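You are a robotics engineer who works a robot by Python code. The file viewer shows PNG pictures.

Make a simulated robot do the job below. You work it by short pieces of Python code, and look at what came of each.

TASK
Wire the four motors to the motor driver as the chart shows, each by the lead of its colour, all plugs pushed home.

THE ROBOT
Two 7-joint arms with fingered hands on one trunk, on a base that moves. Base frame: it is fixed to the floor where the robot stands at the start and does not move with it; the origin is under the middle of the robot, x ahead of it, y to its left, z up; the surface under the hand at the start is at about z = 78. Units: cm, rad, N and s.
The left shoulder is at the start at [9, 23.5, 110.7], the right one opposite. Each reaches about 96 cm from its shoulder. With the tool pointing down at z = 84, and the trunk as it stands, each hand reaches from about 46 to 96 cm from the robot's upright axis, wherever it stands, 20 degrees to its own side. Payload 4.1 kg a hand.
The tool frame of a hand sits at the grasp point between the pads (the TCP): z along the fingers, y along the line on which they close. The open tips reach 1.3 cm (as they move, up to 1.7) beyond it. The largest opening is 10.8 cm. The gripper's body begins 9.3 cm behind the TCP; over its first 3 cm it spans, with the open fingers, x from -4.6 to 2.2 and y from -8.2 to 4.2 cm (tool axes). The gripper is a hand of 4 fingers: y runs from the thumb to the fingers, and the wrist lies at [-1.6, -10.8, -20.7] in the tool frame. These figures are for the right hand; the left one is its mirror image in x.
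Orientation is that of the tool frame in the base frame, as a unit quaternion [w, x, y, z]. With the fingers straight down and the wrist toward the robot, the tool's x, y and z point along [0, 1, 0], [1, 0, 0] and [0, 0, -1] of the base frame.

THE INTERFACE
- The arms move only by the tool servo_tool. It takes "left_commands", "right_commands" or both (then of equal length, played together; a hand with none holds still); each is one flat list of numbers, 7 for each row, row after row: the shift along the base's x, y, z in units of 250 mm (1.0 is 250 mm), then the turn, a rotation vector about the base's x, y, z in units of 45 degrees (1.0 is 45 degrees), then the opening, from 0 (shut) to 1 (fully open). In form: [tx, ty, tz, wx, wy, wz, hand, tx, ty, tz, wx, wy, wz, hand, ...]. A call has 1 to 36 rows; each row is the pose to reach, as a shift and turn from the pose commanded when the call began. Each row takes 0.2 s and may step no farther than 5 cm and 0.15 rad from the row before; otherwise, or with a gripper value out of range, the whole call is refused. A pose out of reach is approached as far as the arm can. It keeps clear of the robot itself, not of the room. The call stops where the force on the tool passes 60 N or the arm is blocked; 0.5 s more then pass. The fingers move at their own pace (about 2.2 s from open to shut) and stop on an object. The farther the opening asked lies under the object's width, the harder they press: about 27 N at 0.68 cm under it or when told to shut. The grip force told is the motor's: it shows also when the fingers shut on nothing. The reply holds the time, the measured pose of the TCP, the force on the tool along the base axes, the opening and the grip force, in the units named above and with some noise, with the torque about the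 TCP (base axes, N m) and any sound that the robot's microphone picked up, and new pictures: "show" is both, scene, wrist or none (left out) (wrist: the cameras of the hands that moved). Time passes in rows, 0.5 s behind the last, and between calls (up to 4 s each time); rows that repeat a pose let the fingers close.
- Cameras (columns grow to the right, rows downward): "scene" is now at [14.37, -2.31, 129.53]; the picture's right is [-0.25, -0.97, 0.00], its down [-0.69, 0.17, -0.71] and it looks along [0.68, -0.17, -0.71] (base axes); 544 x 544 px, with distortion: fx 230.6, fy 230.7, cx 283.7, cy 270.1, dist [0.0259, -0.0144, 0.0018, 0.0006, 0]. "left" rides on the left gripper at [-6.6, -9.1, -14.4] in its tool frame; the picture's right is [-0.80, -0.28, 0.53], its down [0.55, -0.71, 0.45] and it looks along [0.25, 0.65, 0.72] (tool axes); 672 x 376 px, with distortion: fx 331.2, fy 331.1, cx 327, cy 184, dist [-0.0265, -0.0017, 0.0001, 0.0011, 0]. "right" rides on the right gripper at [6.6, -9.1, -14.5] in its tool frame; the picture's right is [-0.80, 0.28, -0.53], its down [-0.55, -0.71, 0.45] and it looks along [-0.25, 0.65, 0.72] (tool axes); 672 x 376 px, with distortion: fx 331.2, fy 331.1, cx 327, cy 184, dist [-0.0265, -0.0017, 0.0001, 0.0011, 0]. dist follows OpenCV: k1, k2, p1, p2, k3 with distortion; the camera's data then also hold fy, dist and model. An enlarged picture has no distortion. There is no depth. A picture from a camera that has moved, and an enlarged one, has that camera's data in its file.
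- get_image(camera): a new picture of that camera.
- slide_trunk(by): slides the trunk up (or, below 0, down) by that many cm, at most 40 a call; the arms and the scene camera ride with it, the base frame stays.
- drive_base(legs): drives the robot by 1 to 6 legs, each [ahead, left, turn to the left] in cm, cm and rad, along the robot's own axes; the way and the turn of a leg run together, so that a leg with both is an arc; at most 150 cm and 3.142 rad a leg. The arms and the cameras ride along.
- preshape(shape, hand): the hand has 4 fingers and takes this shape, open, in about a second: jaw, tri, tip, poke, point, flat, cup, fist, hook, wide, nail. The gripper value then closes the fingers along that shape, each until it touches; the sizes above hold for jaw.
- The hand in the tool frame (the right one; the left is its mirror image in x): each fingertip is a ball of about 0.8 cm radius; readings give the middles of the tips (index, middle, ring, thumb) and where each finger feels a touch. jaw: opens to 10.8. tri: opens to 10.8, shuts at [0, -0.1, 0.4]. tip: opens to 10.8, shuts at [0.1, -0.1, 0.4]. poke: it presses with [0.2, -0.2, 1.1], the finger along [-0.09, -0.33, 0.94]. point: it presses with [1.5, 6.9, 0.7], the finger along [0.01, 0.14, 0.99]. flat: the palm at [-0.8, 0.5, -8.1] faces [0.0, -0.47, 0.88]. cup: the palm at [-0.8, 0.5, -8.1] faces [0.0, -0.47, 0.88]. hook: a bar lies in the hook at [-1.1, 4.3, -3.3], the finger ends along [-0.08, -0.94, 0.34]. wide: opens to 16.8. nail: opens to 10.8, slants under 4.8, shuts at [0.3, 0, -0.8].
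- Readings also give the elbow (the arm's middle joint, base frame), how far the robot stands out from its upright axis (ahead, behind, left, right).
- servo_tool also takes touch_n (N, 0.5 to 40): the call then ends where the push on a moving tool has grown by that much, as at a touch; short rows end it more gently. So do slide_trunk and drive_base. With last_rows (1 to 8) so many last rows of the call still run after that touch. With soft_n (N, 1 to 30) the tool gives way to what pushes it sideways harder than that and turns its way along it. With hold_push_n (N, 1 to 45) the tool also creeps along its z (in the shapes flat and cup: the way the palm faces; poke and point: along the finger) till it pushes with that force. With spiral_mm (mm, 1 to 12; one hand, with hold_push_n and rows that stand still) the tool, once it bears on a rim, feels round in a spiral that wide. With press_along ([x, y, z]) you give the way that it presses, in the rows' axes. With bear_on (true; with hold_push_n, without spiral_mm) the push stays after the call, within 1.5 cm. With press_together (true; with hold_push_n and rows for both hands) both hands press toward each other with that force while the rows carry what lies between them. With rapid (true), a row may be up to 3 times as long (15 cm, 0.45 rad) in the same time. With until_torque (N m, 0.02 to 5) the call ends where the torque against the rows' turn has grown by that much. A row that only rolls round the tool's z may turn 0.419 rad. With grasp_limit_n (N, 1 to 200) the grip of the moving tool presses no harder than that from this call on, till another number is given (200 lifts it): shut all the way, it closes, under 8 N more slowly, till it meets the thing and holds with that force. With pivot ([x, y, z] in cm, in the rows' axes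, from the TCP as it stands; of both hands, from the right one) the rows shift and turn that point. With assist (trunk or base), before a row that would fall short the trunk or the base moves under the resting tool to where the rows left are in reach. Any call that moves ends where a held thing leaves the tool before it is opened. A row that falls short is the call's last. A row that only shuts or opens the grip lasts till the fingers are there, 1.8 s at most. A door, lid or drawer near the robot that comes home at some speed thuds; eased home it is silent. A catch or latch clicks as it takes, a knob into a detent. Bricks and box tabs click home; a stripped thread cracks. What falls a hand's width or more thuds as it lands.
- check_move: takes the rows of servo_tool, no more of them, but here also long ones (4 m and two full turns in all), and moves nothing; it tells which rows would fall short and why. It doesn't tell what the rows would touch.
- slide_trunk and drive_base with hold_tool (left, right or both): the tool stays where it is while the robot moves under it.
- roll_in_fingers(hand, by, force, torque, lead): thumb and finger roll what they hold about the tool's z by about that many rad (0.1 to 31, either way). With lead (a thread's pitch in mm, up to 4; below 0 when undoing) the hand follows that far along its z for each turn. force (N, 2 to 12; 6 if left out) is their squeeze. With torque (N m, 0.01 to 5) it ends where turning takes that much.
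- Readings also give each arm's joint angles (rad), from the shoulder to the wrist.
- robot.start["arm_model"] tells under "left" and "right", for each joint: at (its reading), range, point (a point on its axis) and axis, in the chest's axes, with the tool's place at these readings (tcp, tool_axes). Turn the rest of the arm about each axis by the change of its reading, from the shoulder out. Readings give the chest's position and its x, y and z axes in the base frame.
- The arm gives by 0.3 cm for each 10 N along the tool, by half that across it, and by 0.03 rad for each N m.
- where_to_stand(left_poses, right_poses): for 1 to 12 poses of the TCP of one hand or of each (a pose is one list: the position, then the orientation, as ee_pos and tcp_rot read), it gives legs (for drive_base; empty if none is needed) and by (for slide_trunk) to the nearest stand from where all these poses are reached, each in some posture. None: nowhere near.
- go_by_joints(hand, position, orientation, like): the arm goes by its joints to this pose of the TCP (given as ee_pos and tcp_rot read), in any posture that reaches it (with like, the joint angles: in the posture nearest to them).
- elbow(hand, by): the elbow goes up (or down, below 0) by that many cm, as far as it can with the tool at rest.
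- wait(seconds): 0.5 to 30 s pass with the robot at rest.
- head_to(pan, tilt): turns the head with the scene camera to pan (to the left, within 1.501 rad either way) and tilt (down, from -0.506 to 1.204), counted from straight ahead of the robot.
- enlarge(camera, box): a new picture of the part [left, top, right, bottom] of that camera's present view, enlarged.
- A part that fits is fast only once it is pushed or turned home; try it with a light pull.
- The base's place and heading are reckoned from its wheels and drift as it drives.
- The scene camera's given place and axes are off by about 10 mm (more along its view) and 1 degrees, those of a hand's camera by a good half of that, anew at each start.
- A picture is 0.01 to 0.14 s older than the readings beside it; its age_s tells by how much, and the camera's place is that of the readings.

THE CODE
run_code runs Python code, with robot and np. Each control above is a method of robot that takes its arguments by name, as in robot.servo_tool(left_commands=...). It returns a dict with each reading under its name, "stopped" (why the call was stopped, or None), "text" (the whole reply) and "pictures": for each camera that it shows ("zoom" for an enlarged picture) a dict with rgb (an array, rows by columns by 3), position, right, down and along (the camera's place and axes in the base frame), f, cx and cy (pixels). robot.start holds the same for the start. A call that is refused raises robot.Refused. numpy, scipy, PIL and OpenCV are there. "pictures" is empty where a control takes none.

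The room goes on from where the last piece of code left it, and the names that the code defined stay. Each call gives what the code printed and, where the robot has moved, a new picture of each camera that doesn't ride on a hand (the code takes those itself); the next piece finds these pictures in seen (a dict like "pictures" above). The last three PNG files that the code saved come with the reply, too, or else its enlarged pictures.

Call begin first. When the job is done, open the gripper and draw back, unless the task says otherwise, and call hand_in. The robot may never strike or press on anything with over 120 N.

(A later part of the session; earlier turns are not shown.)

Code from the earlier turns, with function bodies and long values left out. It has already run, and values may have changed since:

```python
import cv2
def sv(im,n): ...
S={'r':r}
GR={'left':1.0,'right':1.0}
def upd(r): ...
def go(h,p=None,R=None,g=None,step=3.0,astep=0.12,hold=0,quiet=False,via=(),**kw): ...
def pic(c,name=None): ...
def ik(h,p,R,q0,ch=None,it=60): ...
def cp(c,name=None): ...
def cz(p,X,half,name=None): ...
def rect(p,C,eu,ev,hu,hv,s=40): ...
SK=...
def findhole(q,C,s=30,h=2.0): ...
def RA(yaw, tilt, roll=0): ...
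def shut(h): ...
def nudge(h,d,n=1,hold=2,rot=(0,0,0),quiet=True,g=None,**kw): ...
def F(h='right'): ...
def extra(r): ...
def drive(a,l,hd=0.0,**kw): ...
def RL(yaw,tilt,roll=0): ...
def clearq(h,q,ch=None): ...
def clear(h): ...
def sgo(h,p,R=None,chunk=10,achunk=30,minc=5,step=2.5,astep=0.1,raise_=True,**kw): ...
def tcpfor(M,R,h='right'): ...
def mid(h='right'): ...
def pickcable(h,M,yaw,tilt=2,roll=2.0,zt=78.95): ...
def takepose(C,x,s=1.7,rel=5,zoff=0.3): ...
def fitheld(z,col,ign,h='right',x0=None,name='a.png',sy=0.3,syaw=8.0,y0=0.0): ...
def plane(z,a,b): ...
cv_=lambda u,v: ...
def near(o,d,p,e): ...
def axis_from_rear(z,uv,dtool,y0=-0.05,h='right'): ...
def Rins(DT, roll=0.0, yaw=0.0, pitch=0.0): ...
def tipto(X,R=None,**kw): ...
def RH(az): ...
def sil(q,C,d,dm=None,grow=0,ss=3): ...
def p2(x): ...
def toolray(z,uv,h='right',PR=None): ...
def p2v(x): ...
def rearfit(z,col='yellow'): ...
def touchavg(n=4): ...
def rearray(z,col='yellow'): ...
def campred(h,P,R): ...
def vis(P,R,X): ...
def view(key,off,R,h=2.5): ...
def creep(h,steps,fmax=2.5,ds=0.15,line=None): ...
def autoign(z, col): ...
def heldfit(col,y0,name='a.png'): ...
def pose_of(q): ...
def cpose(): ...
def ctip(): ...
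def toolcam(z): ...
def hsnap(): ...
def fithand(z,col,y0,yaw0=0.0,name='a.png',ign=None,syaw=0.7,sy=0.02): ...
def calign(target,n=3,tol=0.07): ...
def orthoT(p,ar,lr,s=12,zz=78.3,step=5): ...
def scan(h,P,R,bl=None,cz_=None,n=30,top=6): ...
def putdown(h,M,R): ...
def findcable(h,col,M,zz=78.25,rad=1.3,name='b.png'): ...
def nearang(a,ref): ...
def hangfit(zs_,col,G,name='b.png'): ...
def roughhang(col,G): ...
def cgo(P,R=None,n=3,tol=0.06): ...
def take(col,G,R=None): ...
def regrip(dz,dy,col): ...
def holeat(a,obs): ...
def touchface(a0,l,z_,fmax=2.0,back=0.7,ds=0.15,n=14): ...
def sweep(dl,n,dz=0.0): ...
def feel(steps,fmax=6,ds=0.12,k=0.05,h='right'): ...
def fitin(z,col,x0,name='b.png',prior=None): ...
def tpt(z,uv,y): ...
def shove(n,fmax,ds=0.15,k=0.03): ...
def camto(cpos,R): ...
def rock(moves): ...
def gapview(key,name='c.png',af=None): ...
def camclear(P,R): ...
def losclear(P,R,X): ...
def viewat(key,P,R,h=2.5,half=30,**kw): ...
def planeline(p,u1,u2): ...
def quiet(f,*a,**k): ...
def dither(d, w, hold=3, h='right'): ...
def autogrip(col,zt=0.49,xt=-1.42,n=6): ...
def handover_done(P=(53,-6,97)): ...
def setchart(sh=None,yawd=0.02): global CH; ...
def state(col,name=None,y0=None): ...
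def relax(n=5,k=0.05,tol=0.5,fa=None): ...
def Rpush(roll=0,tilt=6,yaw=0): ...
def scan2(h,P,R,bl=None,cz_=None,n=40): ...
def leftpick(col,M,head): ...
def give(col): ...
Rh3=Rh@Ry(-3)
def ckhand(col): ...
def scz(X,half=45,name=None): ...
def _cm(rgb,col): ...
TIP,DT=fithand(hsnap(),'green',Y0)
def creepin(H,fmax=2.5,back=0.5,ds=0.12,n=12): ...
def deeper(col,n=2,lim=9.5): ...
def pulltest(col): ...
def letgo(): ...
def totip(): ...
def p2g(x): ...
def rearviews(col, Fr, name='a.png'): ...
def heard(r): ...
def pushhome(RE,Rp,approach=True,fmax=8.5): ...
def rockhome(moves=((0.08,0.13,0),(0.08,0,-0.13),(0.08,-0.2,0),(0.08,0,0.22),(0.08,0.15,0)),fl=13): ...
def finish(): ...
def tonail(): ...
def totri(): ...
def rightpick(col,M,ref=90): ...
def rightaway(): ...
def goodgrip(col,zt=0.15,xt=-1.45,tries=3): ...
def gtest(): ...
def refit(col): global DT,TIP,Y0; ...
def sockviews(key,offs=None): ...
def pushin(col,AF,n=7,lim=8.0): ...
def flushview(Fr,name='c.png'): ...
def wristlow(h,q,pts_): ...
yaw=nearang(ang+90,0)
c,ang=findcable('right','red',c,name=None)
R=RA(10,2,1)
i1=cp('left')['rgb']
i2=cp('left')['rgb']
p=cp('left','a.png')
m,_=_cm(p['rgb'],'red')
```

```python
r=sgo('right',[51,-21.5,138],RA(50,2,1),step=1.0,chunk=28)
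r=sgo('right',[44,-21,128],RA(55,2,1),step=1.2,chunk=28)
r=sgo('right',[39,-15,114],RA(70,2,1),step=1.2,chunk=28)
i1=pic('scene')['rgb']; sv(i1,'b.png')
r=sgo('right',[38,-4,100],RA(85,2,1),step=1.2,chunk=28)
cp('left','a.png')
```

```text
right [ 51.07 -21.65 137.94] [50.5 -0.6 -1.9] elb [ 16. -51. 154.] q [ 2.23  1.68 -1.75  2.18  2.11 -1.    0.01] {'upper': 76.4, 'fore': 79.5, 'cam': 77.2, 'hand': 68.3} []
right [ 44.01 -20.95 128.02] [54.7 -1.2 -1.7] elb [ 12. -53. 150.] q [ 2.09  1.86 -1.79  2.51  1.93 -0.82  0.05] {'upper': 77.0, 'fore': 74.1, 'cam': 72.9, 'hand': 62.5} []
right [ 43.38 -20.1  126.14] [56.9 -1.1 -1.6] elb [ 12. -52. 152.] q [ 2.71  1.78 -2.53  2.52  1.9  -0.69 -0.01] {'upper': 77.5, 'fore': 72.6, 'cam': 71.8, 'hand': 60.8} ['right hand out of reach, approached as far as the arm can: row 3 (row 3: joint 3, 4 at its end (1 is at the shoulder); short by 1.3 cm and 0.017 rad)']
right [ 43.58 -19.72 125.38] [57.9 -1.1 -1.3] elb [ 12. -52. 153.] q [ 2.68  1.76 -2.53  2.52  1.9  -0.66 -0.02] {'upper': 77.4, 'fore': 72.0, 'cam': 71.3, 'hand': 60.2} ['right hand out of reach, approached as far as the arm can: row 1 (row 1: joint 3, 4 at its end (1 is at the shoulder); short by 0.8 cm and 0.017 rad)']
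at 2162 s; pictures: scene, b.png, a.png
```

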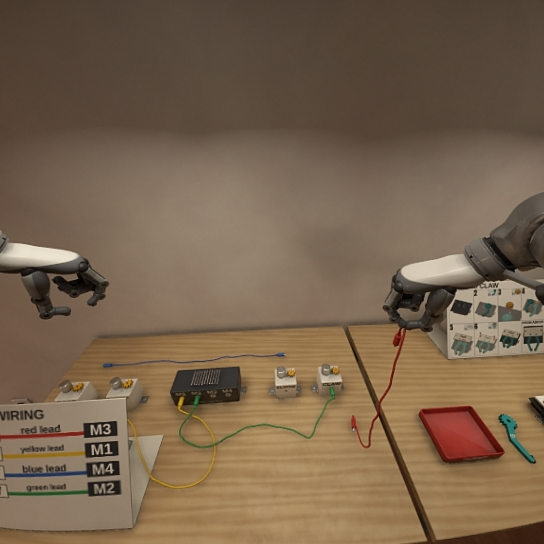

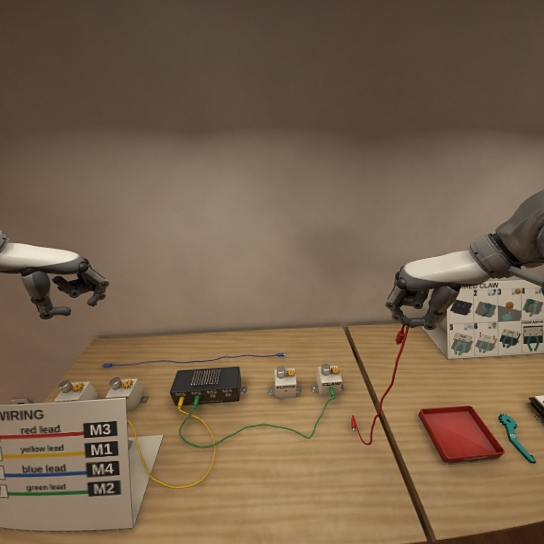

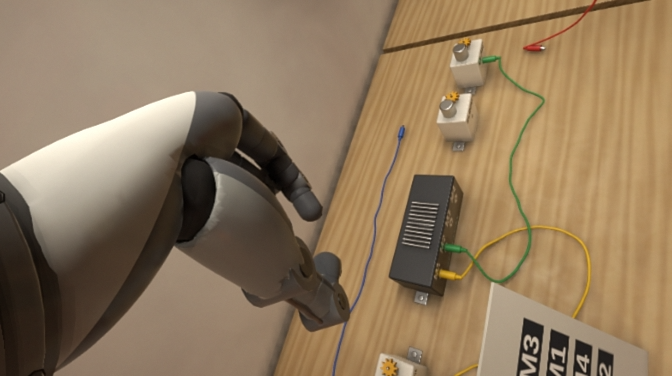

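```python
r=drive(-10,5.7,0.004)
r=sgo('right',[37,-13,113],RA(70,2,1),step=1.2,chunk=28)
i1=pic('scene')['rgb']; sv(i1,'b.png')
r=sgo('right',[37,-3,100],RA(85,2,1),step=1.2,chunk=28)
cp('left','a.png')
```

```text
stopped: None t 2163.5
  left P [ 44.12  41.   126.17] ypr [-50.2  -0.1  -0.1] F [ 0.4 -0.4 -0.5] Tq [-0.02  0.01 -0.02] w 2.36 g 0.2 elb [  8.  64. 150.]
  right P [ 34.58 -19.64 125.56] ypr [57.9 -1.  -1.6] F [-0.3  0.3 -0.3] Tq [-0.02  0.04 -0.01] w 0.0 g 5.1 elb [  4. -52. 153.]
base [-9.791  5.85   0.005]
right [ 35.36 -18.26 122.53] [60.9 -0.8 -1.3] elb [  7. -50. 156.] q [ 2.58  1.64 -2.56  2.52  1.87 -0.5  -0.06] {'upper': 81.5, 'fore': 70.9, 'cam': 71.5, 'hand': 58.8} ['right hand out of reach, approached as far as the arm can: row 4 (row 4: joint 3, 4 at its end (1 is at the shoulder); short by 1.2 cm and 0.017 rad)']
right [ 35.6  -17.03 120.72] [63.2 -1.1 -0.9] elb [  9. -48. 157.] q [ 2.52  1.56 -2.57  2.52  1.84 -0.4  -0.07] {'upper': 81.0, 'fore': 69.1, 'cam': 69.9, 'hand': 56.9} ['right hand out of reach, approached as far as the arm can: row 3 (row 3: joint 3, 4 at its end (1 is at the shoulder); short by 1.3 cm and 0.017 rad)']
at 2166 s; pictures: scene, b.png, a.png
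```

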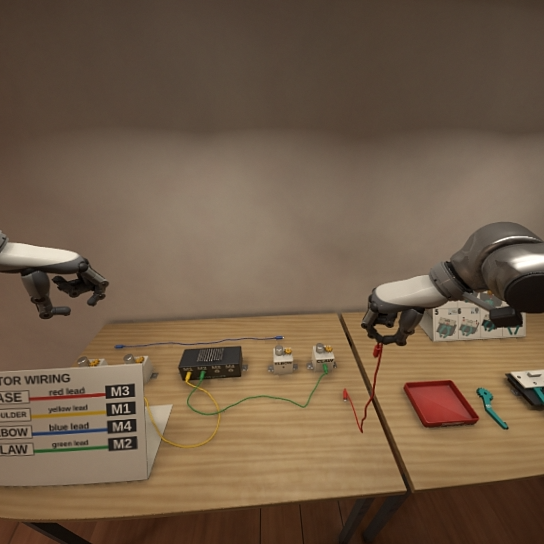

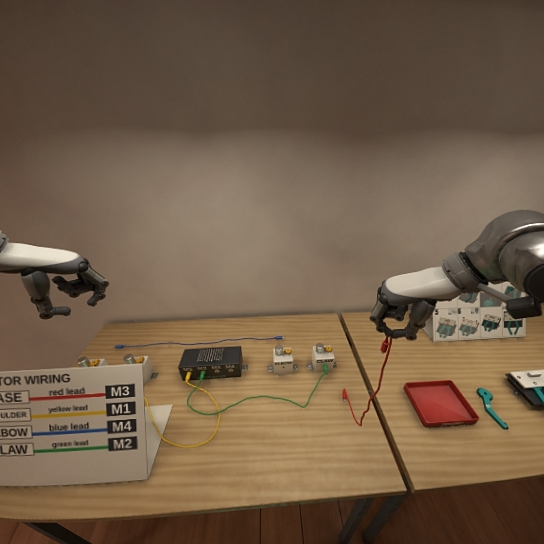

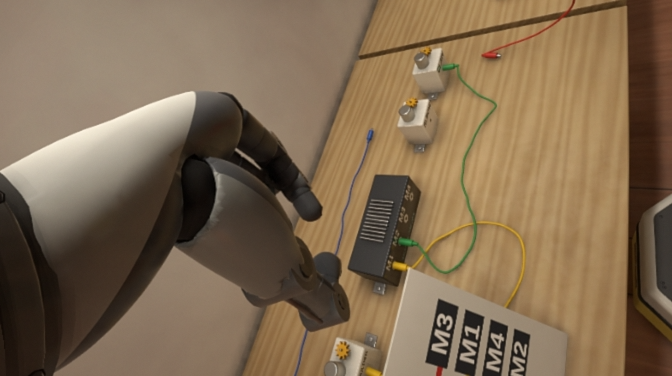

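```python
r=drive(-18,5.8,0.005,hold_tool='right')
r=sgo('right',[34,-11,111],RA(72,2,1),step=1.2,chunk=28)
i1=pic('scene')['rgb']; sv(i1,'b.png')
r=sgo('right',[36,-2,98],RA(88,2,1),step=1.2,chunk=28)
cp('left','a.png')
```

```text
stopped: None t 2168.8
  left P [ 36.3   40.88 125.99] ypr [-50.2   0.   -0.2] F [-0.9  0.7 -0.2] Tq [0.03 0.05 0.01] w 2.36 g 0.1 elb [ -0.  64. 150.]
  right P [ 35.9  -17.12 120.81] ypr [63.1 -1.1 -1. ] F [-0.9  0.7  0.1] Tq [ 0.01 -0.02  0.  ] w 0.0 g 5.1 elb [  7. -46. 157.]
base [-17.867   5.849   0.004]
right [ 34.12 -10.93 110.89] [71.9 -1.1 -2. ] elb [ 14. -45. 151.] q [ 1.87  1.3  -2.15  2.34  1.37 -0.27  0.16] {'upper': 81.2, 'fore': 59.5, 'cam': 62.2, 'hand': 47.9} []
right [35.98 -2.13 98.04] [88.2 -0.8 -2. ] elb [ 25. -35. 143.] q [ 1.65  0.89 -2.16  2.07  1.33 -0.11 -0.01] {'upper': 75.7, 'fore': 46.3, 'cam': 51.7, 'hand': 36.4} []
at 2176 s; pictures: scene, b.png, a.png
```

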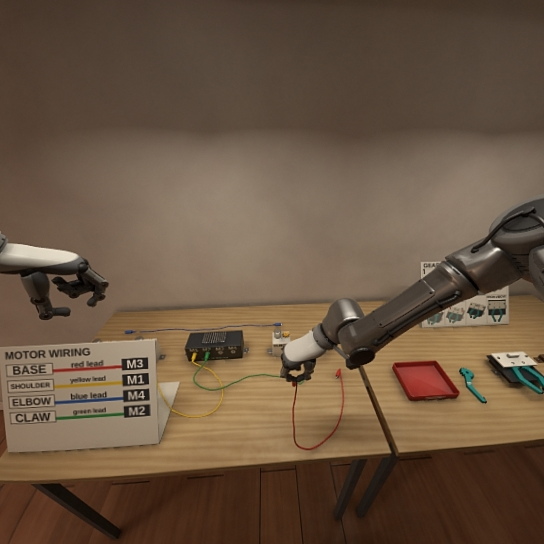

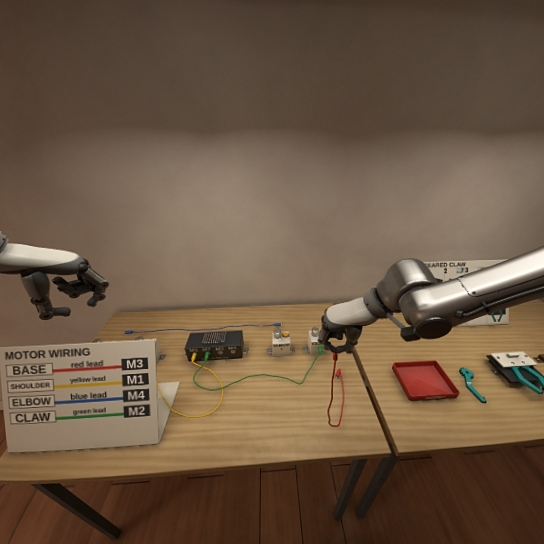

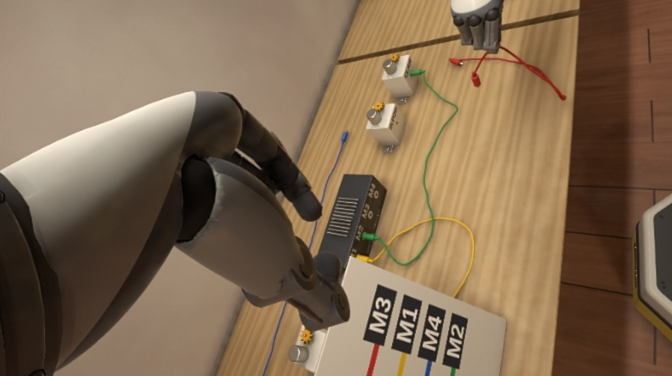

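```python
R=RA(92,2,1)
r=sgo('right',[40,2,88],R,step=1.2,chunk=28)
putdown('right',[37,2.5],R)
r=sgo('right',[34,-22,102],RA(85,0,0),chunk=25,step=3.5)
r=drive(-2,7,0.004)
rightaway()
r=sgo('left',[50,5,99],RL(-90,0),chunk=20,step=3.5)
p=cp('left','a.png'); sv(orthoT(p,[30,54],[-12,12],s=25,step=2),'b.png')
```

```text
right [39.91  1.92 87.93] [92.  -1.1 -1.9] elb [ 29. -23. 138.] q [ 1.62  0.52 -2.43  1.7   1.26  0.25  0.14] {'upper': 64.1, 'fore': 39.8, 'cam': 45.4, 'hand': 31.1} []
stopped: stopped in row 6 (right hand): the force on the tool changed by as much as was asked; the commanded pose now lies on the row's line, as far along as the tool got t 2183.0
  right P [37.09  2.58 78.4 ] ypr [92.  -1.2 -1.9] F [-0.1  0.2  0.9] Tq [ 0.01  0.02 -0.02] w 0.0 g 4.7 elb [ 28. -26. 127.]
  >> right_touch: [[0.64, 0.32, 0.13], -, -, -]
  >> right joints allow a turn about the tool's z of: [0.0, -4.887]
  >> stopped in row 6 (right hand): the force on the tool changed by as much as was asked; the commanded pose now lies on the row's line, as far along as the tool got
right [ 33.91 -22.24 102.21] [85.2 -0.3 -0.1] elb [ 15. -45. 148.] q [ 1.8   1.26 -2.58  1.91  0.07  0.46  0.98] {'upper': 80.7, 'fore': 66.6, 'cam': 71.3, 'hand': 56.7} []
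stopped: None t 2191.6
  left P [ 52.23  41.78 126.  ] ypr [-50.4   0.1  -0.2] F [ 0.  -0.5  0.1] Tq [-0.01 -0.03 -0.01] w 2.36 g 0.0 elb [ 16.  65. 150.]
  right P [ 49.89 -21.13 102.22] ypr [85.2 -0.2 -0.2] F [0.7 0.9 0.2] Tq [-0.01 -0.    0.02] w 2.18 g 0.0 elb [ 30. -45. 148.]
base [-1.822  7.178  0.002]
right [ 45.98 -19.87 100.07] [85.2 -0.  -0.1] elb [ 29. -46. 146.] q [ 1.7   1.32 -2.51  2.   -0.06  0.35  1.04] {'upper': 72.2, 'fore': 62.7, 'cam': 66.0, 'hand': 53.1} []
right [ 45.97 -38.19 105.76] [90.  -0.   0.4] elb [ 19. -52. 144.] q [ 1.5   1.64 -2.16  1.61 -0.44  0.99  1.12] {'upper': 74.7, 'fore': 81.5, 'cam': 85.3, 'hand': 71.5} []
left [49.85  5.02 99.2 ] [-90.    0.1  -0.2] elb [ 43.  43. 138.] q [ 1.57  0.71 -2.    1.7  -0.81  0.31  2.18] {'upper': 26.5, 'fore': 17.3, 'cam': 23.2, 'hand': 22.0} []
at 2203 s; pictures: scene, a.png, b.png
```

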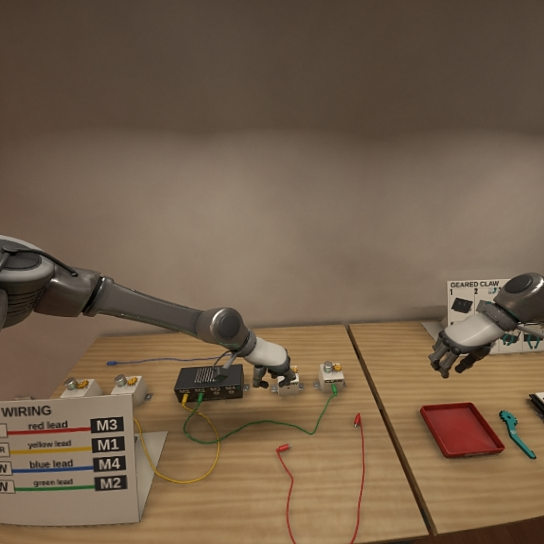

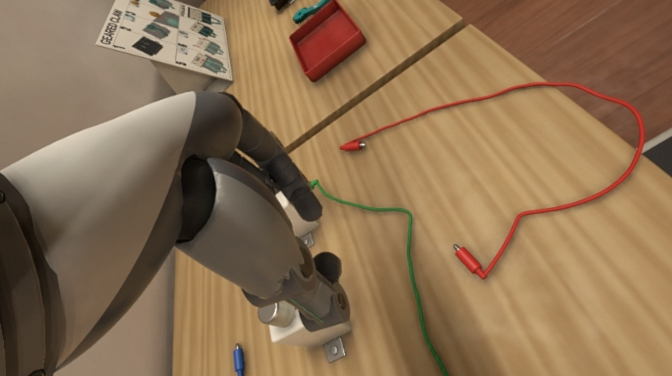

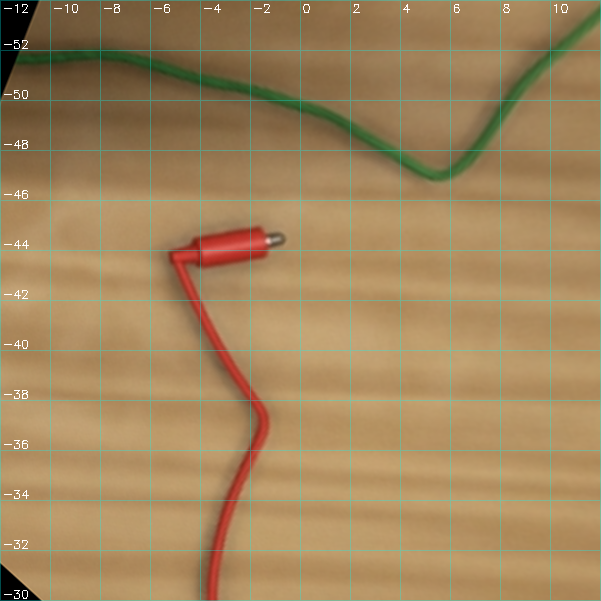

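```python
def leftpick(col,M,head):
    c,ang=findcable('left',col,M,name=None); yaw=nearang(ang,head)-90
    r=sgo('left',[c[0],c[1],86],RL(yaw,2,2),chunk=15,touch_n=5)
    if r['stopped'] or r.get('halt'): raise RuntimeError('stopped')
    c,ang=findcable('left',col,c,name='b.png'); yaw=nearang(ang,head)-90; print('yaw',yaw)
    q=ik('left',np.array([c[0],c[1],78.1]),RL(yaw,2,2),S['r']['left_joint angles']); cl=clearq('left',q); print('predicted',q.round(2),{k:round(v,1) for k,v in cl.items()})
    if min(cl['upper'],cl['fore'])<2.5: raise RuntimeError('too near the chart')
    quiet(pickcable,'left',c,yaw); print(mid('left'),clear('left'))
    r=nudge('left',[0,0,5],n=6,hold=1); cp('left','a.png')
leftpick('red',[39.9,3.1],31)
```

```text
cable at [39.883  3.12 ] dir -149.5 width 0.4
left [39.82  3.19 86.07] [-59.7  -2.2   2.2] elb [ 46.  32. 132.] q [ 1.52  0.37 -2.45  1.97 -0.33 -0.77  2.21] {'upper': 20.8, 'fore': 14.7, 'cam': 30.9, 'hand': 22.4} []
cable at [39.961  2.969] dir -149.6 width 0.44
yaw -59.57134892315679
predicted [ 1.34  0.31 -2.45  1.73 -0.41 -0.7   2.23] {'upper': 13.7, 'fore': 10.2, 'cam': 29.3, 'hand': 20.9}
[40.115  2.952 79.083] {'upper': 9.8, 'fore': 7.0, 'cam': 29.4, 'hand': 21.0}
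at 2221 s; pictures: scene, b.png, a.png
```

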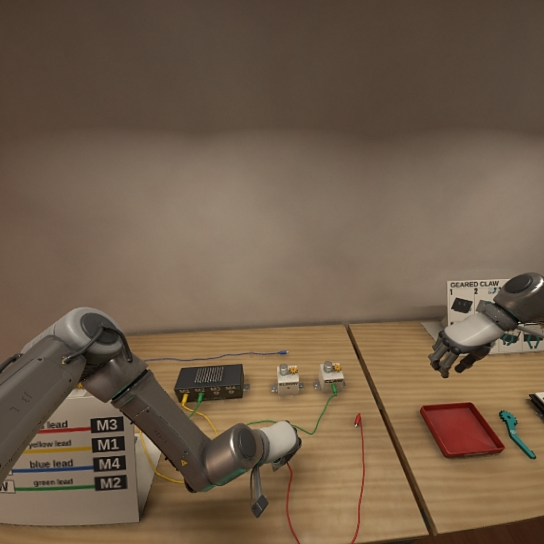

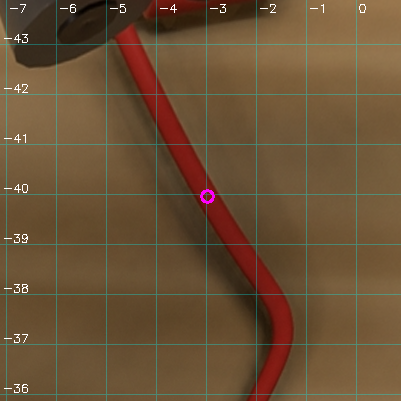

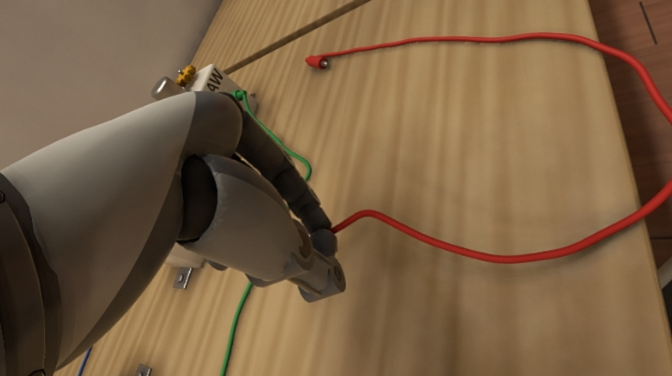

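```python
G=give('red')
```

```text
left [42.17  0.05 98.49] [-96.1 -17.    6.7] elb [ 42.  47. 131.] q [ 1.34  0.75 -1.92  1.95 -0.57 -0.04  1.64] {'upper': 19.1, 'fore': 12.3, 'cam': 24.8, 'hand': 19.6} []
right [ 45.93 -16.15  95.02] [ 0.1 -0.2 89.9] elb [ 23. -50. 123.] q [ 0.71  1.19 -1.86  1.83  1.16  1.    1.3 ] {'upper': 71.4, 'fore': 66.9, 'cam': 67.7, 'hand': 57.0} []
right [44.83 -6.87 92.07] [-0.2 -0.2 89.8] elb [ 26. -46. 118.] q [ 0.69  1.03 -1.81  1.89  1.35  0.9   1.05] {'upper': 69.9, 'fore': 57.6, 'cam': 58.4, 'hand': 47.8} []
hang [46.228 -0.547 94.661] 3.5
at 2235 s; pictures: scene, b.png, a.png
```

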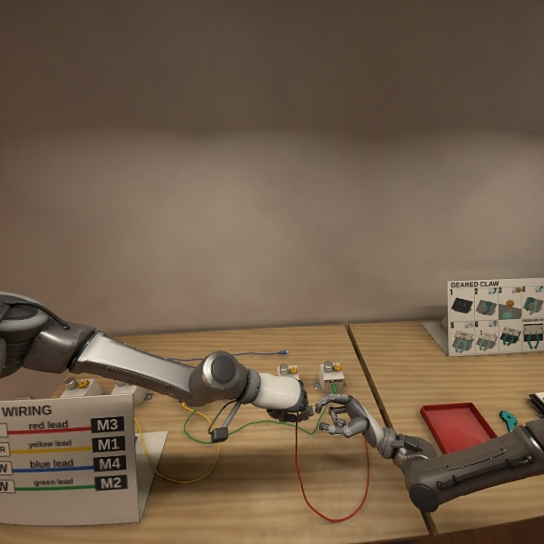

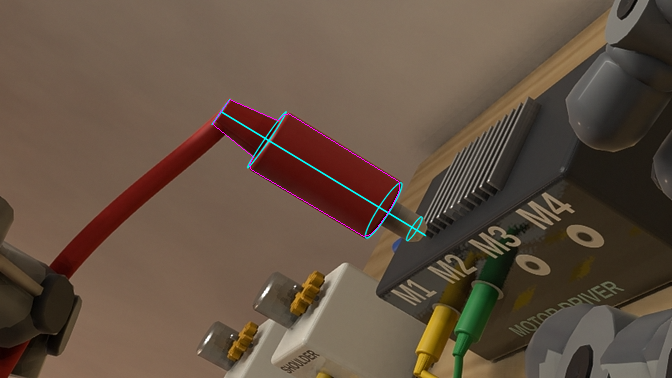

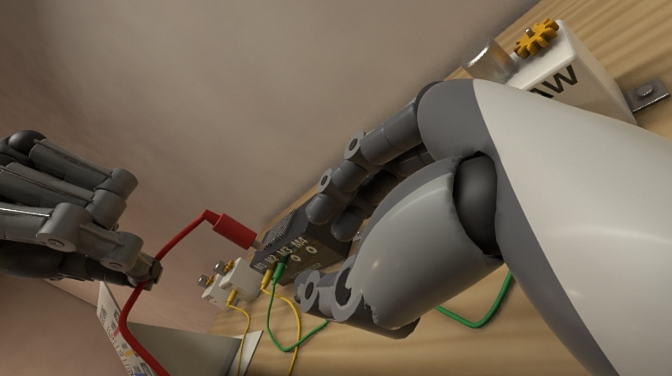

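```python
def autogrip(col,zt=0.3,xt=-1.45,n=9):
    if GR['right']<0.2: go('right',g=0.25,hold=3,quiet=True)
    for i in range(n):
        upd(robot.wait(seconds=0.9)); x,X,im=quiet(ckhand,col); ez=X[2]-zt; ex=X[0]-xt; print('size',x.round(2),'plane',X.round(2))
        tol=0.05+0.008*i
        if (abs(ez)<tol and abs(ex)<0.11) or i==n-1: break
        if max(abs(ez),abs(ex))>0.9: print('far off'); sv(im,'a.png'); return None
        P,R=cpose(); dither(R@np.array([ex*0.7,0,ez*0.65]),R@np.array([0,0,-0.3]))
    go('right',g=0.0,hold=5,grasp_limit_n=6,quiet=True); A=touchavg(2); z=hsnap(); sv(np.hstack([im,z['rgb']]),'a.png'); return A
G,Pg=take('red',G,R=Rh3)
A=goodgrip('red',zt=0.24)
```

```text
hang [46.112 -0.85  94.508] 13.2
hang [46.097 -0.868 94.578] 6.5
hang [46.062 -0.985 94.518] 6.7
at [46.083 -1.056 95.961] want [46.212 -1.123 95.974]
size [-1.34 -0.16  0.11] plane [-1.37 -0.12  0.11]
size [-1.45 -0.21  0.11] plane [-1.5  -0.12  0.19]
touch idx/mid/thumb [[0.93, 0.48, 0.2], [-0.92, 0.46, 0.15], [-0.02, -0.71, 0.12]] w 0.91 g 6.8
touch idx/mid/thumb [[1.03, 0.48, 0.24], [-0.99, 0.51, 0.2], [0.02, -0.69, 0.1]] w 0.85 g 6.4
mean z 0.158
size [-1.46 -0.18  0.16] plane [-1.5  -0.12  0.19]
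size [-1.41 -0.11  0.49] plane [-1.41 -0.12  0.4 ]
touch idx/mid/thumb [[1.02, 0.43, 0.32], [-0.9, 0.54, 0.52], [0.0, -0.82, 0.34]] w 0.69 g 6.1
touch idx/mid/thumb [[1.0, 0.39, 0.33], [-0.91, 0.48, 0.51], [0.0, -0.8, 0.3]] w 0.69 g 5.6
mean z 0.36
at 2262 s; pictures: scene, a.png
```

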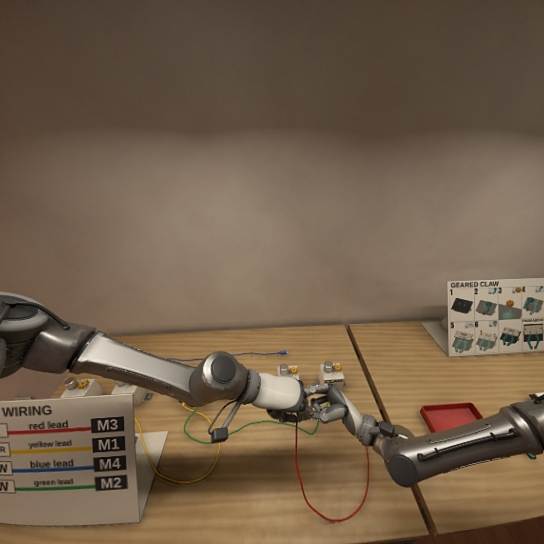

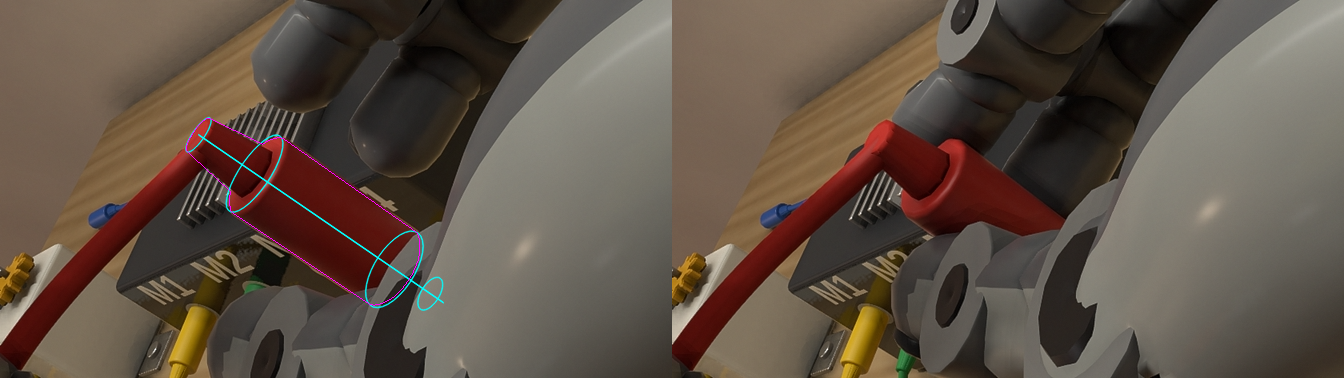

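```python
def view(key,off,R,h=2.0):
    r=sgo('right',SK[key]+off-R@TIP,R,step=2.5,chunk=15,hold=1,achunk=45,touch_n=5)
    if r['stopped'] or r.get('halt'): raise RuntimeError('stopped')
    upd(robot.wait(seconds=0.5)); p=cp('right'); z=cz(p,SK[key],40)
    uv,X=findhole(z,SK[key],h=h); im=rect(z,X,[0,-1,0],[0,0,-1],2,2.6,50); cv2.circle(im,(100,130),17,(0,255,255),1)
    print('  hole',X); return (z,*uv),im
assert gtest()
handover_done(P=(50,1,93))
r=drive(0,16,0.004)
refit('red'); Ri=Rins(DT,roll=10,yaw=-1.2)
SK['M3']=np.array([60.0,23.8,82.35])
obs,X=sockviews('M3')
```

```text
touch idx/mid/thumb [[0.99, 0.39, 0.32], [-1.04, 0.5, 0.4], [-0.0, -0.81, 0.25]] w 0.69 g 10.2
touch idx/mid/thumb [[1.02, 0.42, 0.4], [-0.98, 0.47, 0.34], [0.0, -0.82, 0.29]] w 0.52 g 5.7
left [ 51.57  42.52 125.71] [-49.9  -0.    0.2] elb [ 15.  65. 150.] q [ 2.    1.73 -2.09  1.83 -0.83  0.83  2.4 ] {'upper': 46.2, 'fore': 34.4, 'cam': 35.8, 'hand': 24.9} []
right [49.86  1.02 92.79] [90.2  0.2  0.5] elb [ 43. -32. 139.] q [ 1.57  0.77 -2.27  1.93  0.62  0.03  0.65] {'upper': 65.9, 'fore': 40.4, 'cam': 44.3, 'hand': 31.9} []
stopped: None t 2282.8
  left P [ 53.38  51.31 125.72] ypr [-49.9  -0.    0.2] F [-0.7 -1.  -0.3] Tq [-0.01 -0.05  0.  ] w 2.35 g 0.1 elb [ 17.  74. 150.]
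  right P [51.72  9.88 92.82] ypr [90.3  0.2  0.5] F [ 0.   0.1 -0.3] Tq [0.05 0.   0.01] w 0.58 g 6.3 elb [ 45. -23. 139.]
  >> right_touch: [[0.88, 0.24, 0.42], [-0.99, 0.45, 0.43], -, [0.02, -0.99, 0.32]]
base [ 0.093 15.447  0.002]
touch idx/mid/thumb [[0.88, 0.3, 0.4], [-1.0, 0.5, 0.53], [0.02, -0.8, 0.34]] w 0.5 g 5.8
fit [ 1.439 -0.199  0.379  0.04   5.828] err 3.0 tip [-2.327 -0.198  0.616]
right [55.81 15.54 91.38] [ 80.1  -0.  -20.1] elb [ 43. -25. 126.] q [ 1.2   0.74 -1.85  1.94  0.22 -0.57  0.74] {'upper': 56.4, 'fore': 24.9, 'cam': 27.8, 'hand': 18.6} []
  hole [60.    23.536 82.29 ]
right [55.01 29.73 93.84] [75.1 14.7  0.1] elb [ 48.  -3. 137.] q [ 1.65  0.27 -1.97  1.64  1.33 -0.51  0.56] {'upper': 43.9, 'fore': 11.5, 'cam': 11.2, 'hand': 6.1} []
  hole [60.    23.195 82.512]
right [51.96 25.09 84.03] [88.5 -9.5 -5.9] elb [ 42. -18. 120.] q [ 1.09  0.52 -1.82  1.66  0.5  -0.21  0.5 ] {'upper': 49.9, 'fore': 19.2, 'cam': 22.1, 'hand': 12.2} []
  hole [60.    23.471 82.181]
tri [59.85  23.3   82.483] [0.08 0.18 0.14]
on z [array([59.99, 23.53, 82.3 ]), array([60.1 , 23.17, 82.3 ]), array([59.86, 23.39, 82.3 ])]
at 2302 s; pictures: scene, a.png, b.png, c.png
```

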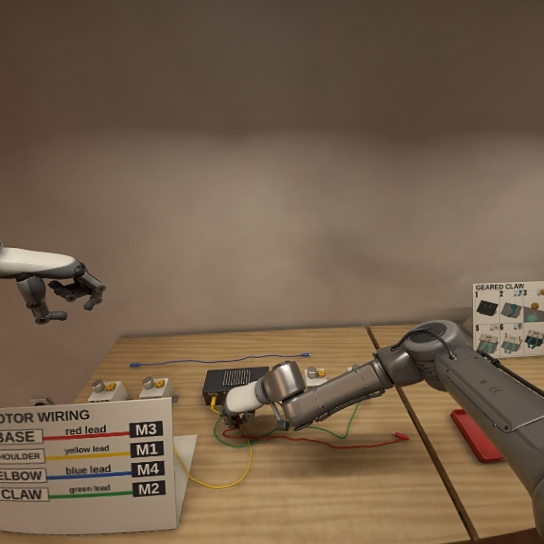

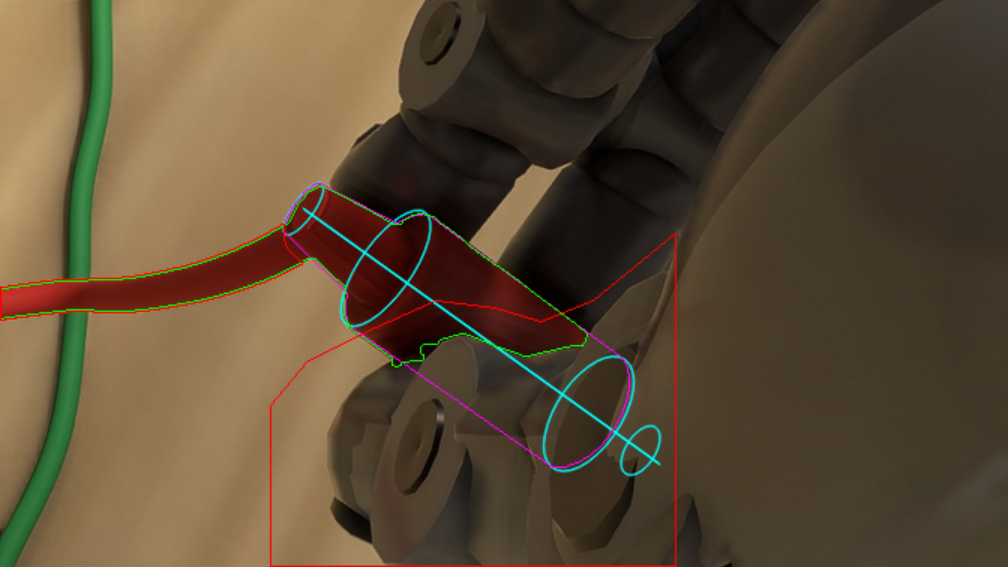

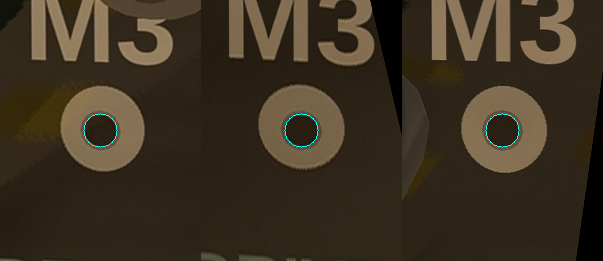

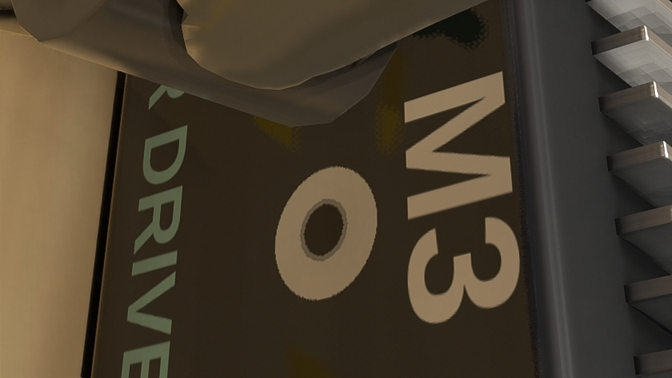

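```python
H=np.array([59.93,23.36,82.38]); SK['M3']=H.copy()
r=sgo('right',H+[-2,0,0.8]-Ri@TIP,Ri,step=1.0,touch_n=3)
go('right',g=0.0,hold=2,grasp_limit_n=9,quiet=True)
refit('red'); Ri=Rins(DT,roll=10,yaw=-1.2)
creepin(H); state('red',name='a.png')
```

```text
right [55.59 23.5  83.72] [ 89.  -10.2  -5.8] elb [ 44. -17. 121.] q [ 1.17  0.51 -1.9   1.56  0.59 -0.07  0.48] {'upper': 49.5, 'fore': 21.4, 'cam': 23.9, 'hand': 15.5} []
touch idx/mid/thumb [[1.02, 0.28, 0.22], [-1.0, 0.5, 0.5], [-0.01, -0.86, 0.3]] w 0.6 g 8.9
fit [ 1.467 -0.236  0.306  0.057  9.242] err 4.1 tip [-2.336 -0.234  0.686]
tip [59.28  23.366 82.264]
[59.34 23.51 82.39] [ 0.1 -0.  -0.3] None []
[59.51 23.38 82.37] [-0.  -0.1  0. ] None []
[59.6  23.38 82.35] [ 0.3  0.1 -0.1] None []
[59.73 23.29 82.45] [ 0.1  0.  -0. ] None []
[59.91 23.26 82.46] [ 0.2 -0.  -0.3] None []
[59.99 23.3  82.38] [-1.1 -0.1 -0. ] None []
[60.02 23.29 82.4 ] [-3.1 -0.2  0.2] None []
tip [59.97 23.35 82.27] yaw/pitch [ 0.2 -2.6] tooltip [-2.27 -0.19  0.82] F [-3.1 -0.2  0.2] g 8.8 [0.22, 0.59, None, 0.26] []
at 2320 s; pictures: scene, a.png
```

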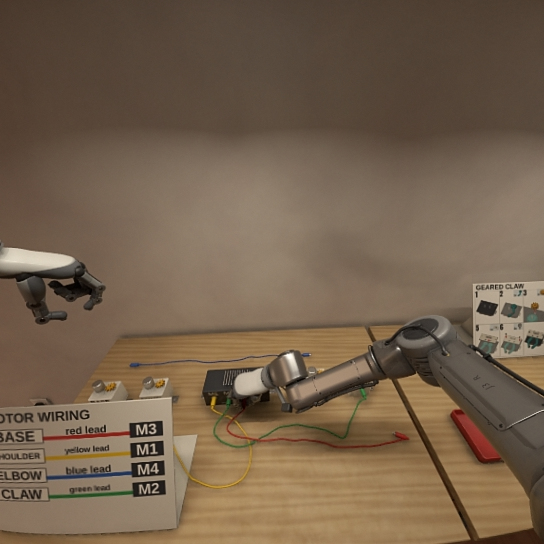

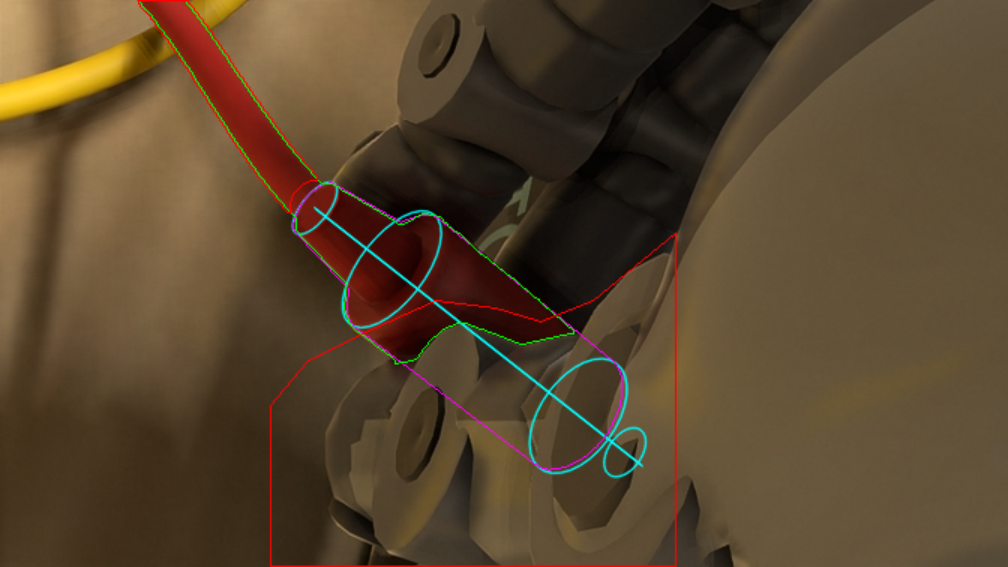

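```python
r=nudge('right',[0,0,-0.1],hold=3); state('red')
st=pushin('red',59.93)
```

```text
tip [59.87 23.51 82.12] yaw/pitch [ 5.1 -7.3] tooltip [-2.11 -0.05  0.93] F [-3.7 -0.3  1.1] g 9.6 [0.22, 0.51, None, 0.34] []
[60.02 23.31 82.22] [-6.4 -1.1  1.5] 0.45 9.3 [0.17, 0.46, None, 0.31] []
tip [59.85 23.42 82.06] yaw/pitch [ 1.6 -5.8] tooltip [-2.13 -0.16  0.83] F [-6.4 -1.1  1.5] g 9.3 [0.17, 0.46, None, 0.31] []
not entering
at 2323 s; pictures: scene, a.png
```

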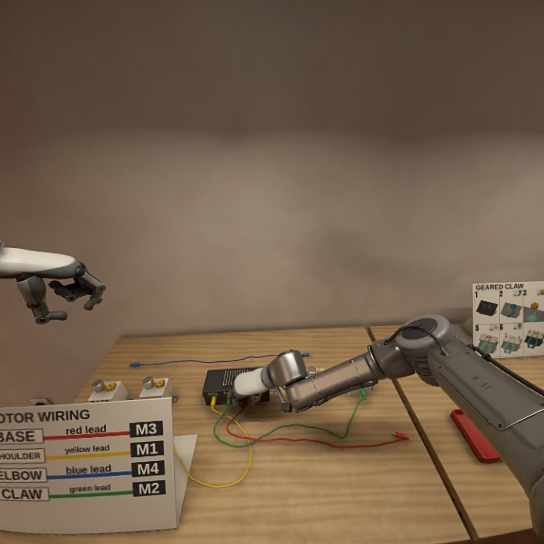

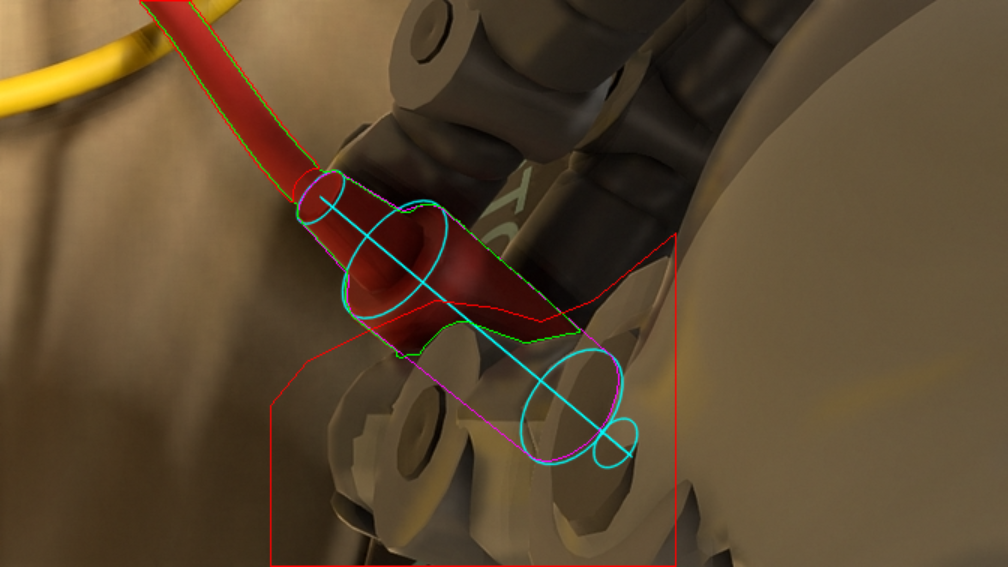

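```python
r=nudge('right',[-0.9,0,0.1],n=3,hold=3); print(F().round(1))
A=touchavg(10); ft=[]
for i in range(4): ft.append(upd(robot.wait(seconds=0.5))['right_fingertips'])
ft=np.mean(ft,0)[[0,1,3]]; print(ft.round(2))
n_=A-ft; print('dist',np.linalg.norm(n_,axis=1).round(2)); n_/=np.linalg.norm(n_,axis=1)[:,None]; Cn=A+0.64*n_; print('axis pts',Cn.round(2))
z=hsnap()
for yw in (0,3,6): fithand(z,'red',(A[0,1]+A[1,1])/4+A[2,1]/2,yaw0=yw,name=None)
fithand(z,'red',(A[0,1]+A[1,1])/4+A[2,1]/2,yaw0=0,syaw=30)
```

```text
[-0.1 -0.1 -0. ]
touch idx/mid/thumb [[0.98, 0.3, 0.19], [-0.94, 0.49, 0.52], [0.01, -0.81, 0.28]] w 0.41 g 9.1
[[ 1.04  0.74  0.52]
 [-0.98  0.95  0.45]
 [-0.01 -1.43  0.33]]
dist [0.54 0.46 0.63]
axis pts [[ 0.9  -0.2  -0.19]
 [-0.9  -0.14  0.62]
 [ 0.02 -0.17  0.23]]
fit [ 1.48  -0.205  0.338 -0.008 14.897] err 3.5 tip [-2.3   -0.206  0.95 ]
fit [ 1.436 -0.206  0.338  2.876 18.873] err 3.0 tip [-2.208 -0.088  1.093]
fit [ 1.386 -0.202  0.342  5.99  23.121] err 2.8 tip [-2.091  0.036  1.24 ]
fit [ 1.423 -0.194  0.357  4.586 21.243] err 2.9 tip [-2.158 -0.008  1.198]
at 2332 s; pictures: scene, a.png
```

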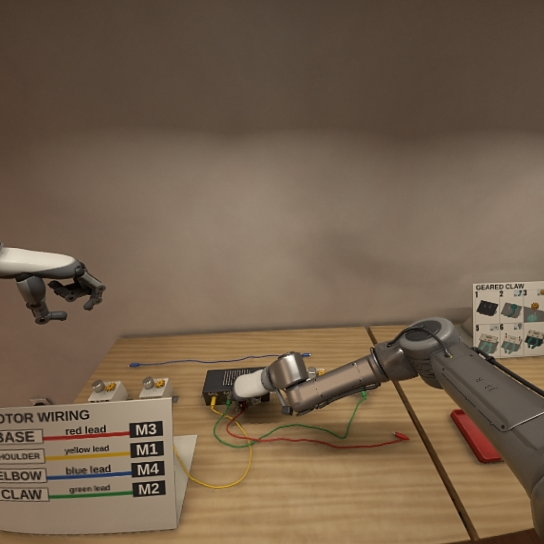

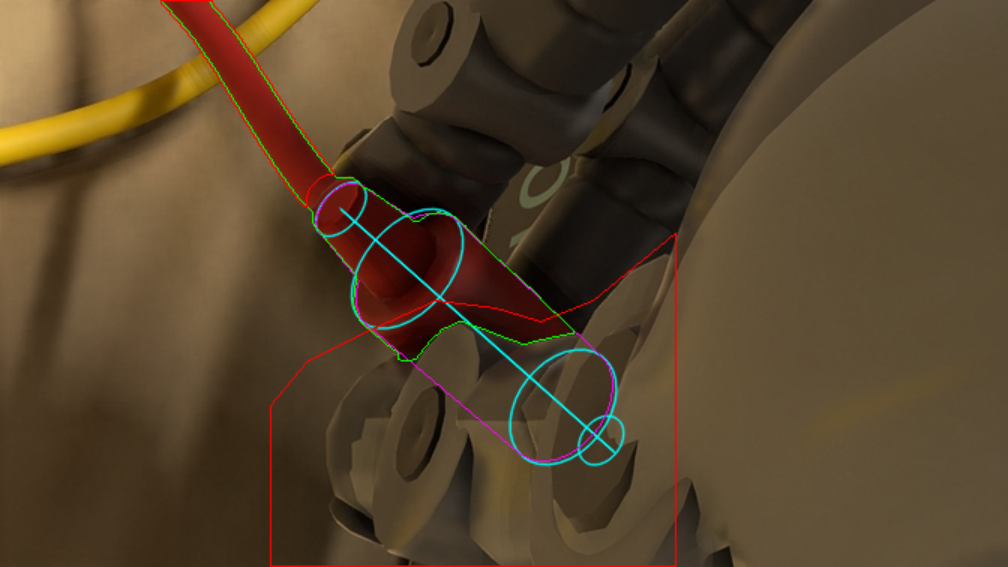

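```python
Y0=(A[0,1]+A[1,1])/4+A[2,1]/2; YAW0=3.5
def state(col,name=None,y0=None):
    r=S['r']; t=r.get('right_touch')
    if not t or not t[3] or not t[0]: print('touch',t); sv(hsnap()['rgb'],'a.png'); return None
    T2,D2=quiet(fithand,hsnap(),col,Y0 if y0 is None else y0,yaw0=YAW0,syaw=2,name=name)
    P,R=cpose(); d=R@D2; tp=P+R@T2
    print('tip',tp.round(2),'yaw/pitch',np.degrees(np.arcsin(d[1:])).round(1),'tooltip',T2.round(2),'F',F().round(1),'g',r['right_grip_force'],[x and x[2] for x in t],extra(r)); return tp,d
TIP,DT=fithand(hsnap(),'red',Y0,yaw0=YAW0,name=None); Ri=Rins(DT,roll=10,yaw=-1.2)
r=go('right',H+[-1.2,0,0]-Ri@TIP,Ri,step=0.5,astep=0.05,touch_n=3,hold=1)
TIP,DT=fithand(hsnap(),'red',Y0,yaw0=YAW0,name=None); Ri=Rins(DT,roll=10,yaw=-1.2)
creepin(H,fmax=1.5); state('red',name='a.png')
```

```text
fit [ 1.432 -0.2    0.35   3.481 19.788] err 3.0 tip [-2.191 -0.058  1.139]
stopped: None t 2333.4
  right P [56.27 23.64 82.59] ypr [ 85.4 -10.2 -19.1] F [ 0.9 -0.3 -0.8] Tq [-0.04 -0.01 -0.02] w 0.42 g 8.9 elb [ 38. -20. 112.]
  >> right_touch: [[0.96, 0.29, 0.15], [-1.01, 0.51, 0.41], -, [0.02, -0.81, 0.33]]
  >> right joints allow a turn about the tool's z of: [1.396, -3.316]
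fit [ 1.408 -0.204  0.313  3.472 19.848] err 2.8 tip [-2.167 -0.064  1.097]
tip [59.458 23.414 82.35 ]
[59.52 23.33 82.47] [-0.3  0.3 -0.1] None []
[59.65 23.32 82.5 ] [-0.2 -0.1  0. ] None []
[59.87 23.5  82.39] [ 0.1  0.  -0.2] None []
[59.79 23.46 82.23] [0.1 0.1 0.2] None []
[60.   23.48 82.5 ] [-1.7  2.1  0.4] None []
tip [59.88 23.49 82.5 ] yaw/pitch [ 0.4 -8.2] tooltip [-2.05 -0.07  1.06] F [-1.7  2.1  0.4] g 8.7 [-0.14, 0.39, None, 0.11] []
at 2344 s; pictures: scene, a.png
```

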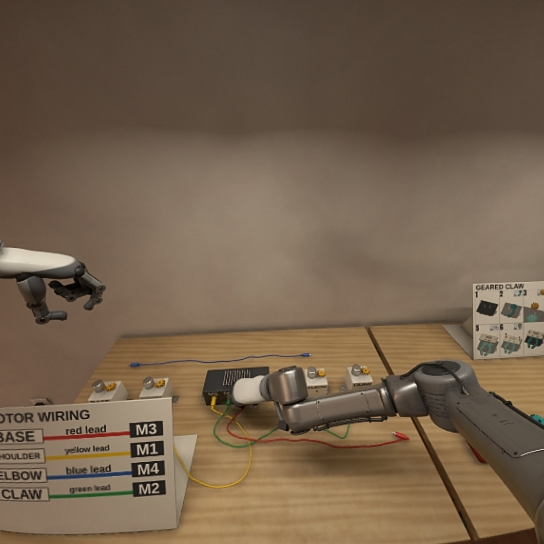

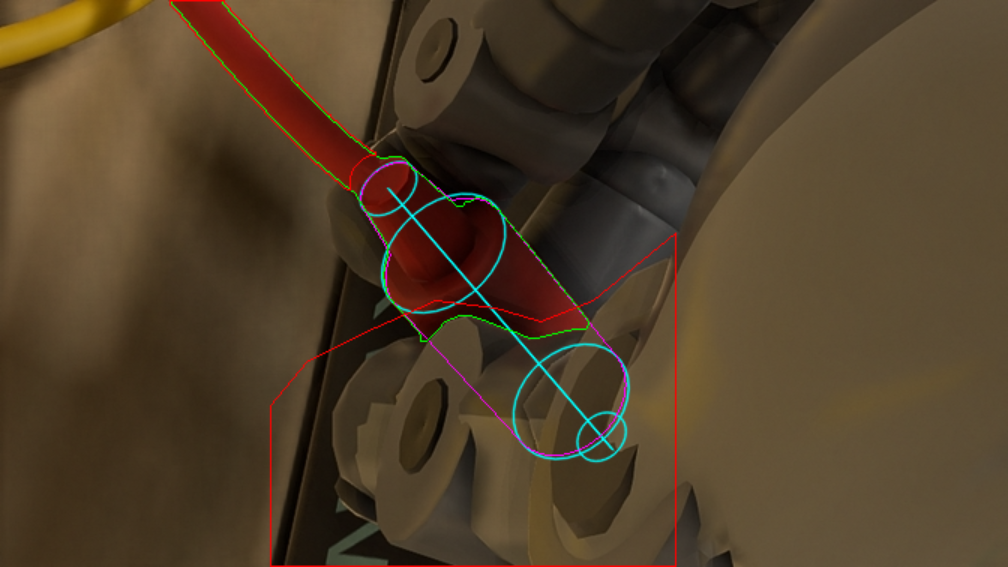

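```python
go('right',g=0.0,hold=2,grasp_limit_n=6,quiet=True); state('red')
r=nudge('right',[0.05,0.1,0],hold=3); state('red',name='a.png'); A=touchavg(3); print(S['r']['right_fingertips'],cpose()[0])
```

```text
tip [59.95 23.48 82.51] yaw/pitch [ 0.7 -7. ] tooltip [-2.1  -0.05  1.07] F [-1.9  1.6  0.5] g 6.5 [-0.15, 0.43, None, 0.05] []
tip [59.93 23.48 82.37] yaw/pitch [ 0.2 -8. ] tooltip [-2.1  -0.07  1.08] F [-0.4  0.8  1.1] g 5.0 [-0.07, 0.36, None, 0.12] []
touch idx/mid/thumb [[0.87, 0.33, -0.11], [-0.96, 0.55, 0.38], [-0.09, -0.8, 0.11]] w 0.41 g 3.8
[[0.99, 0.77, 0.5], [-0.93, 0.97, 0.4], [-2.69, -0.62, -6.76], [-0.02, -1.37, 0.37]] [57.59  23.687 82.71 ]
at 2348 s; pictures: scene, a.png
```

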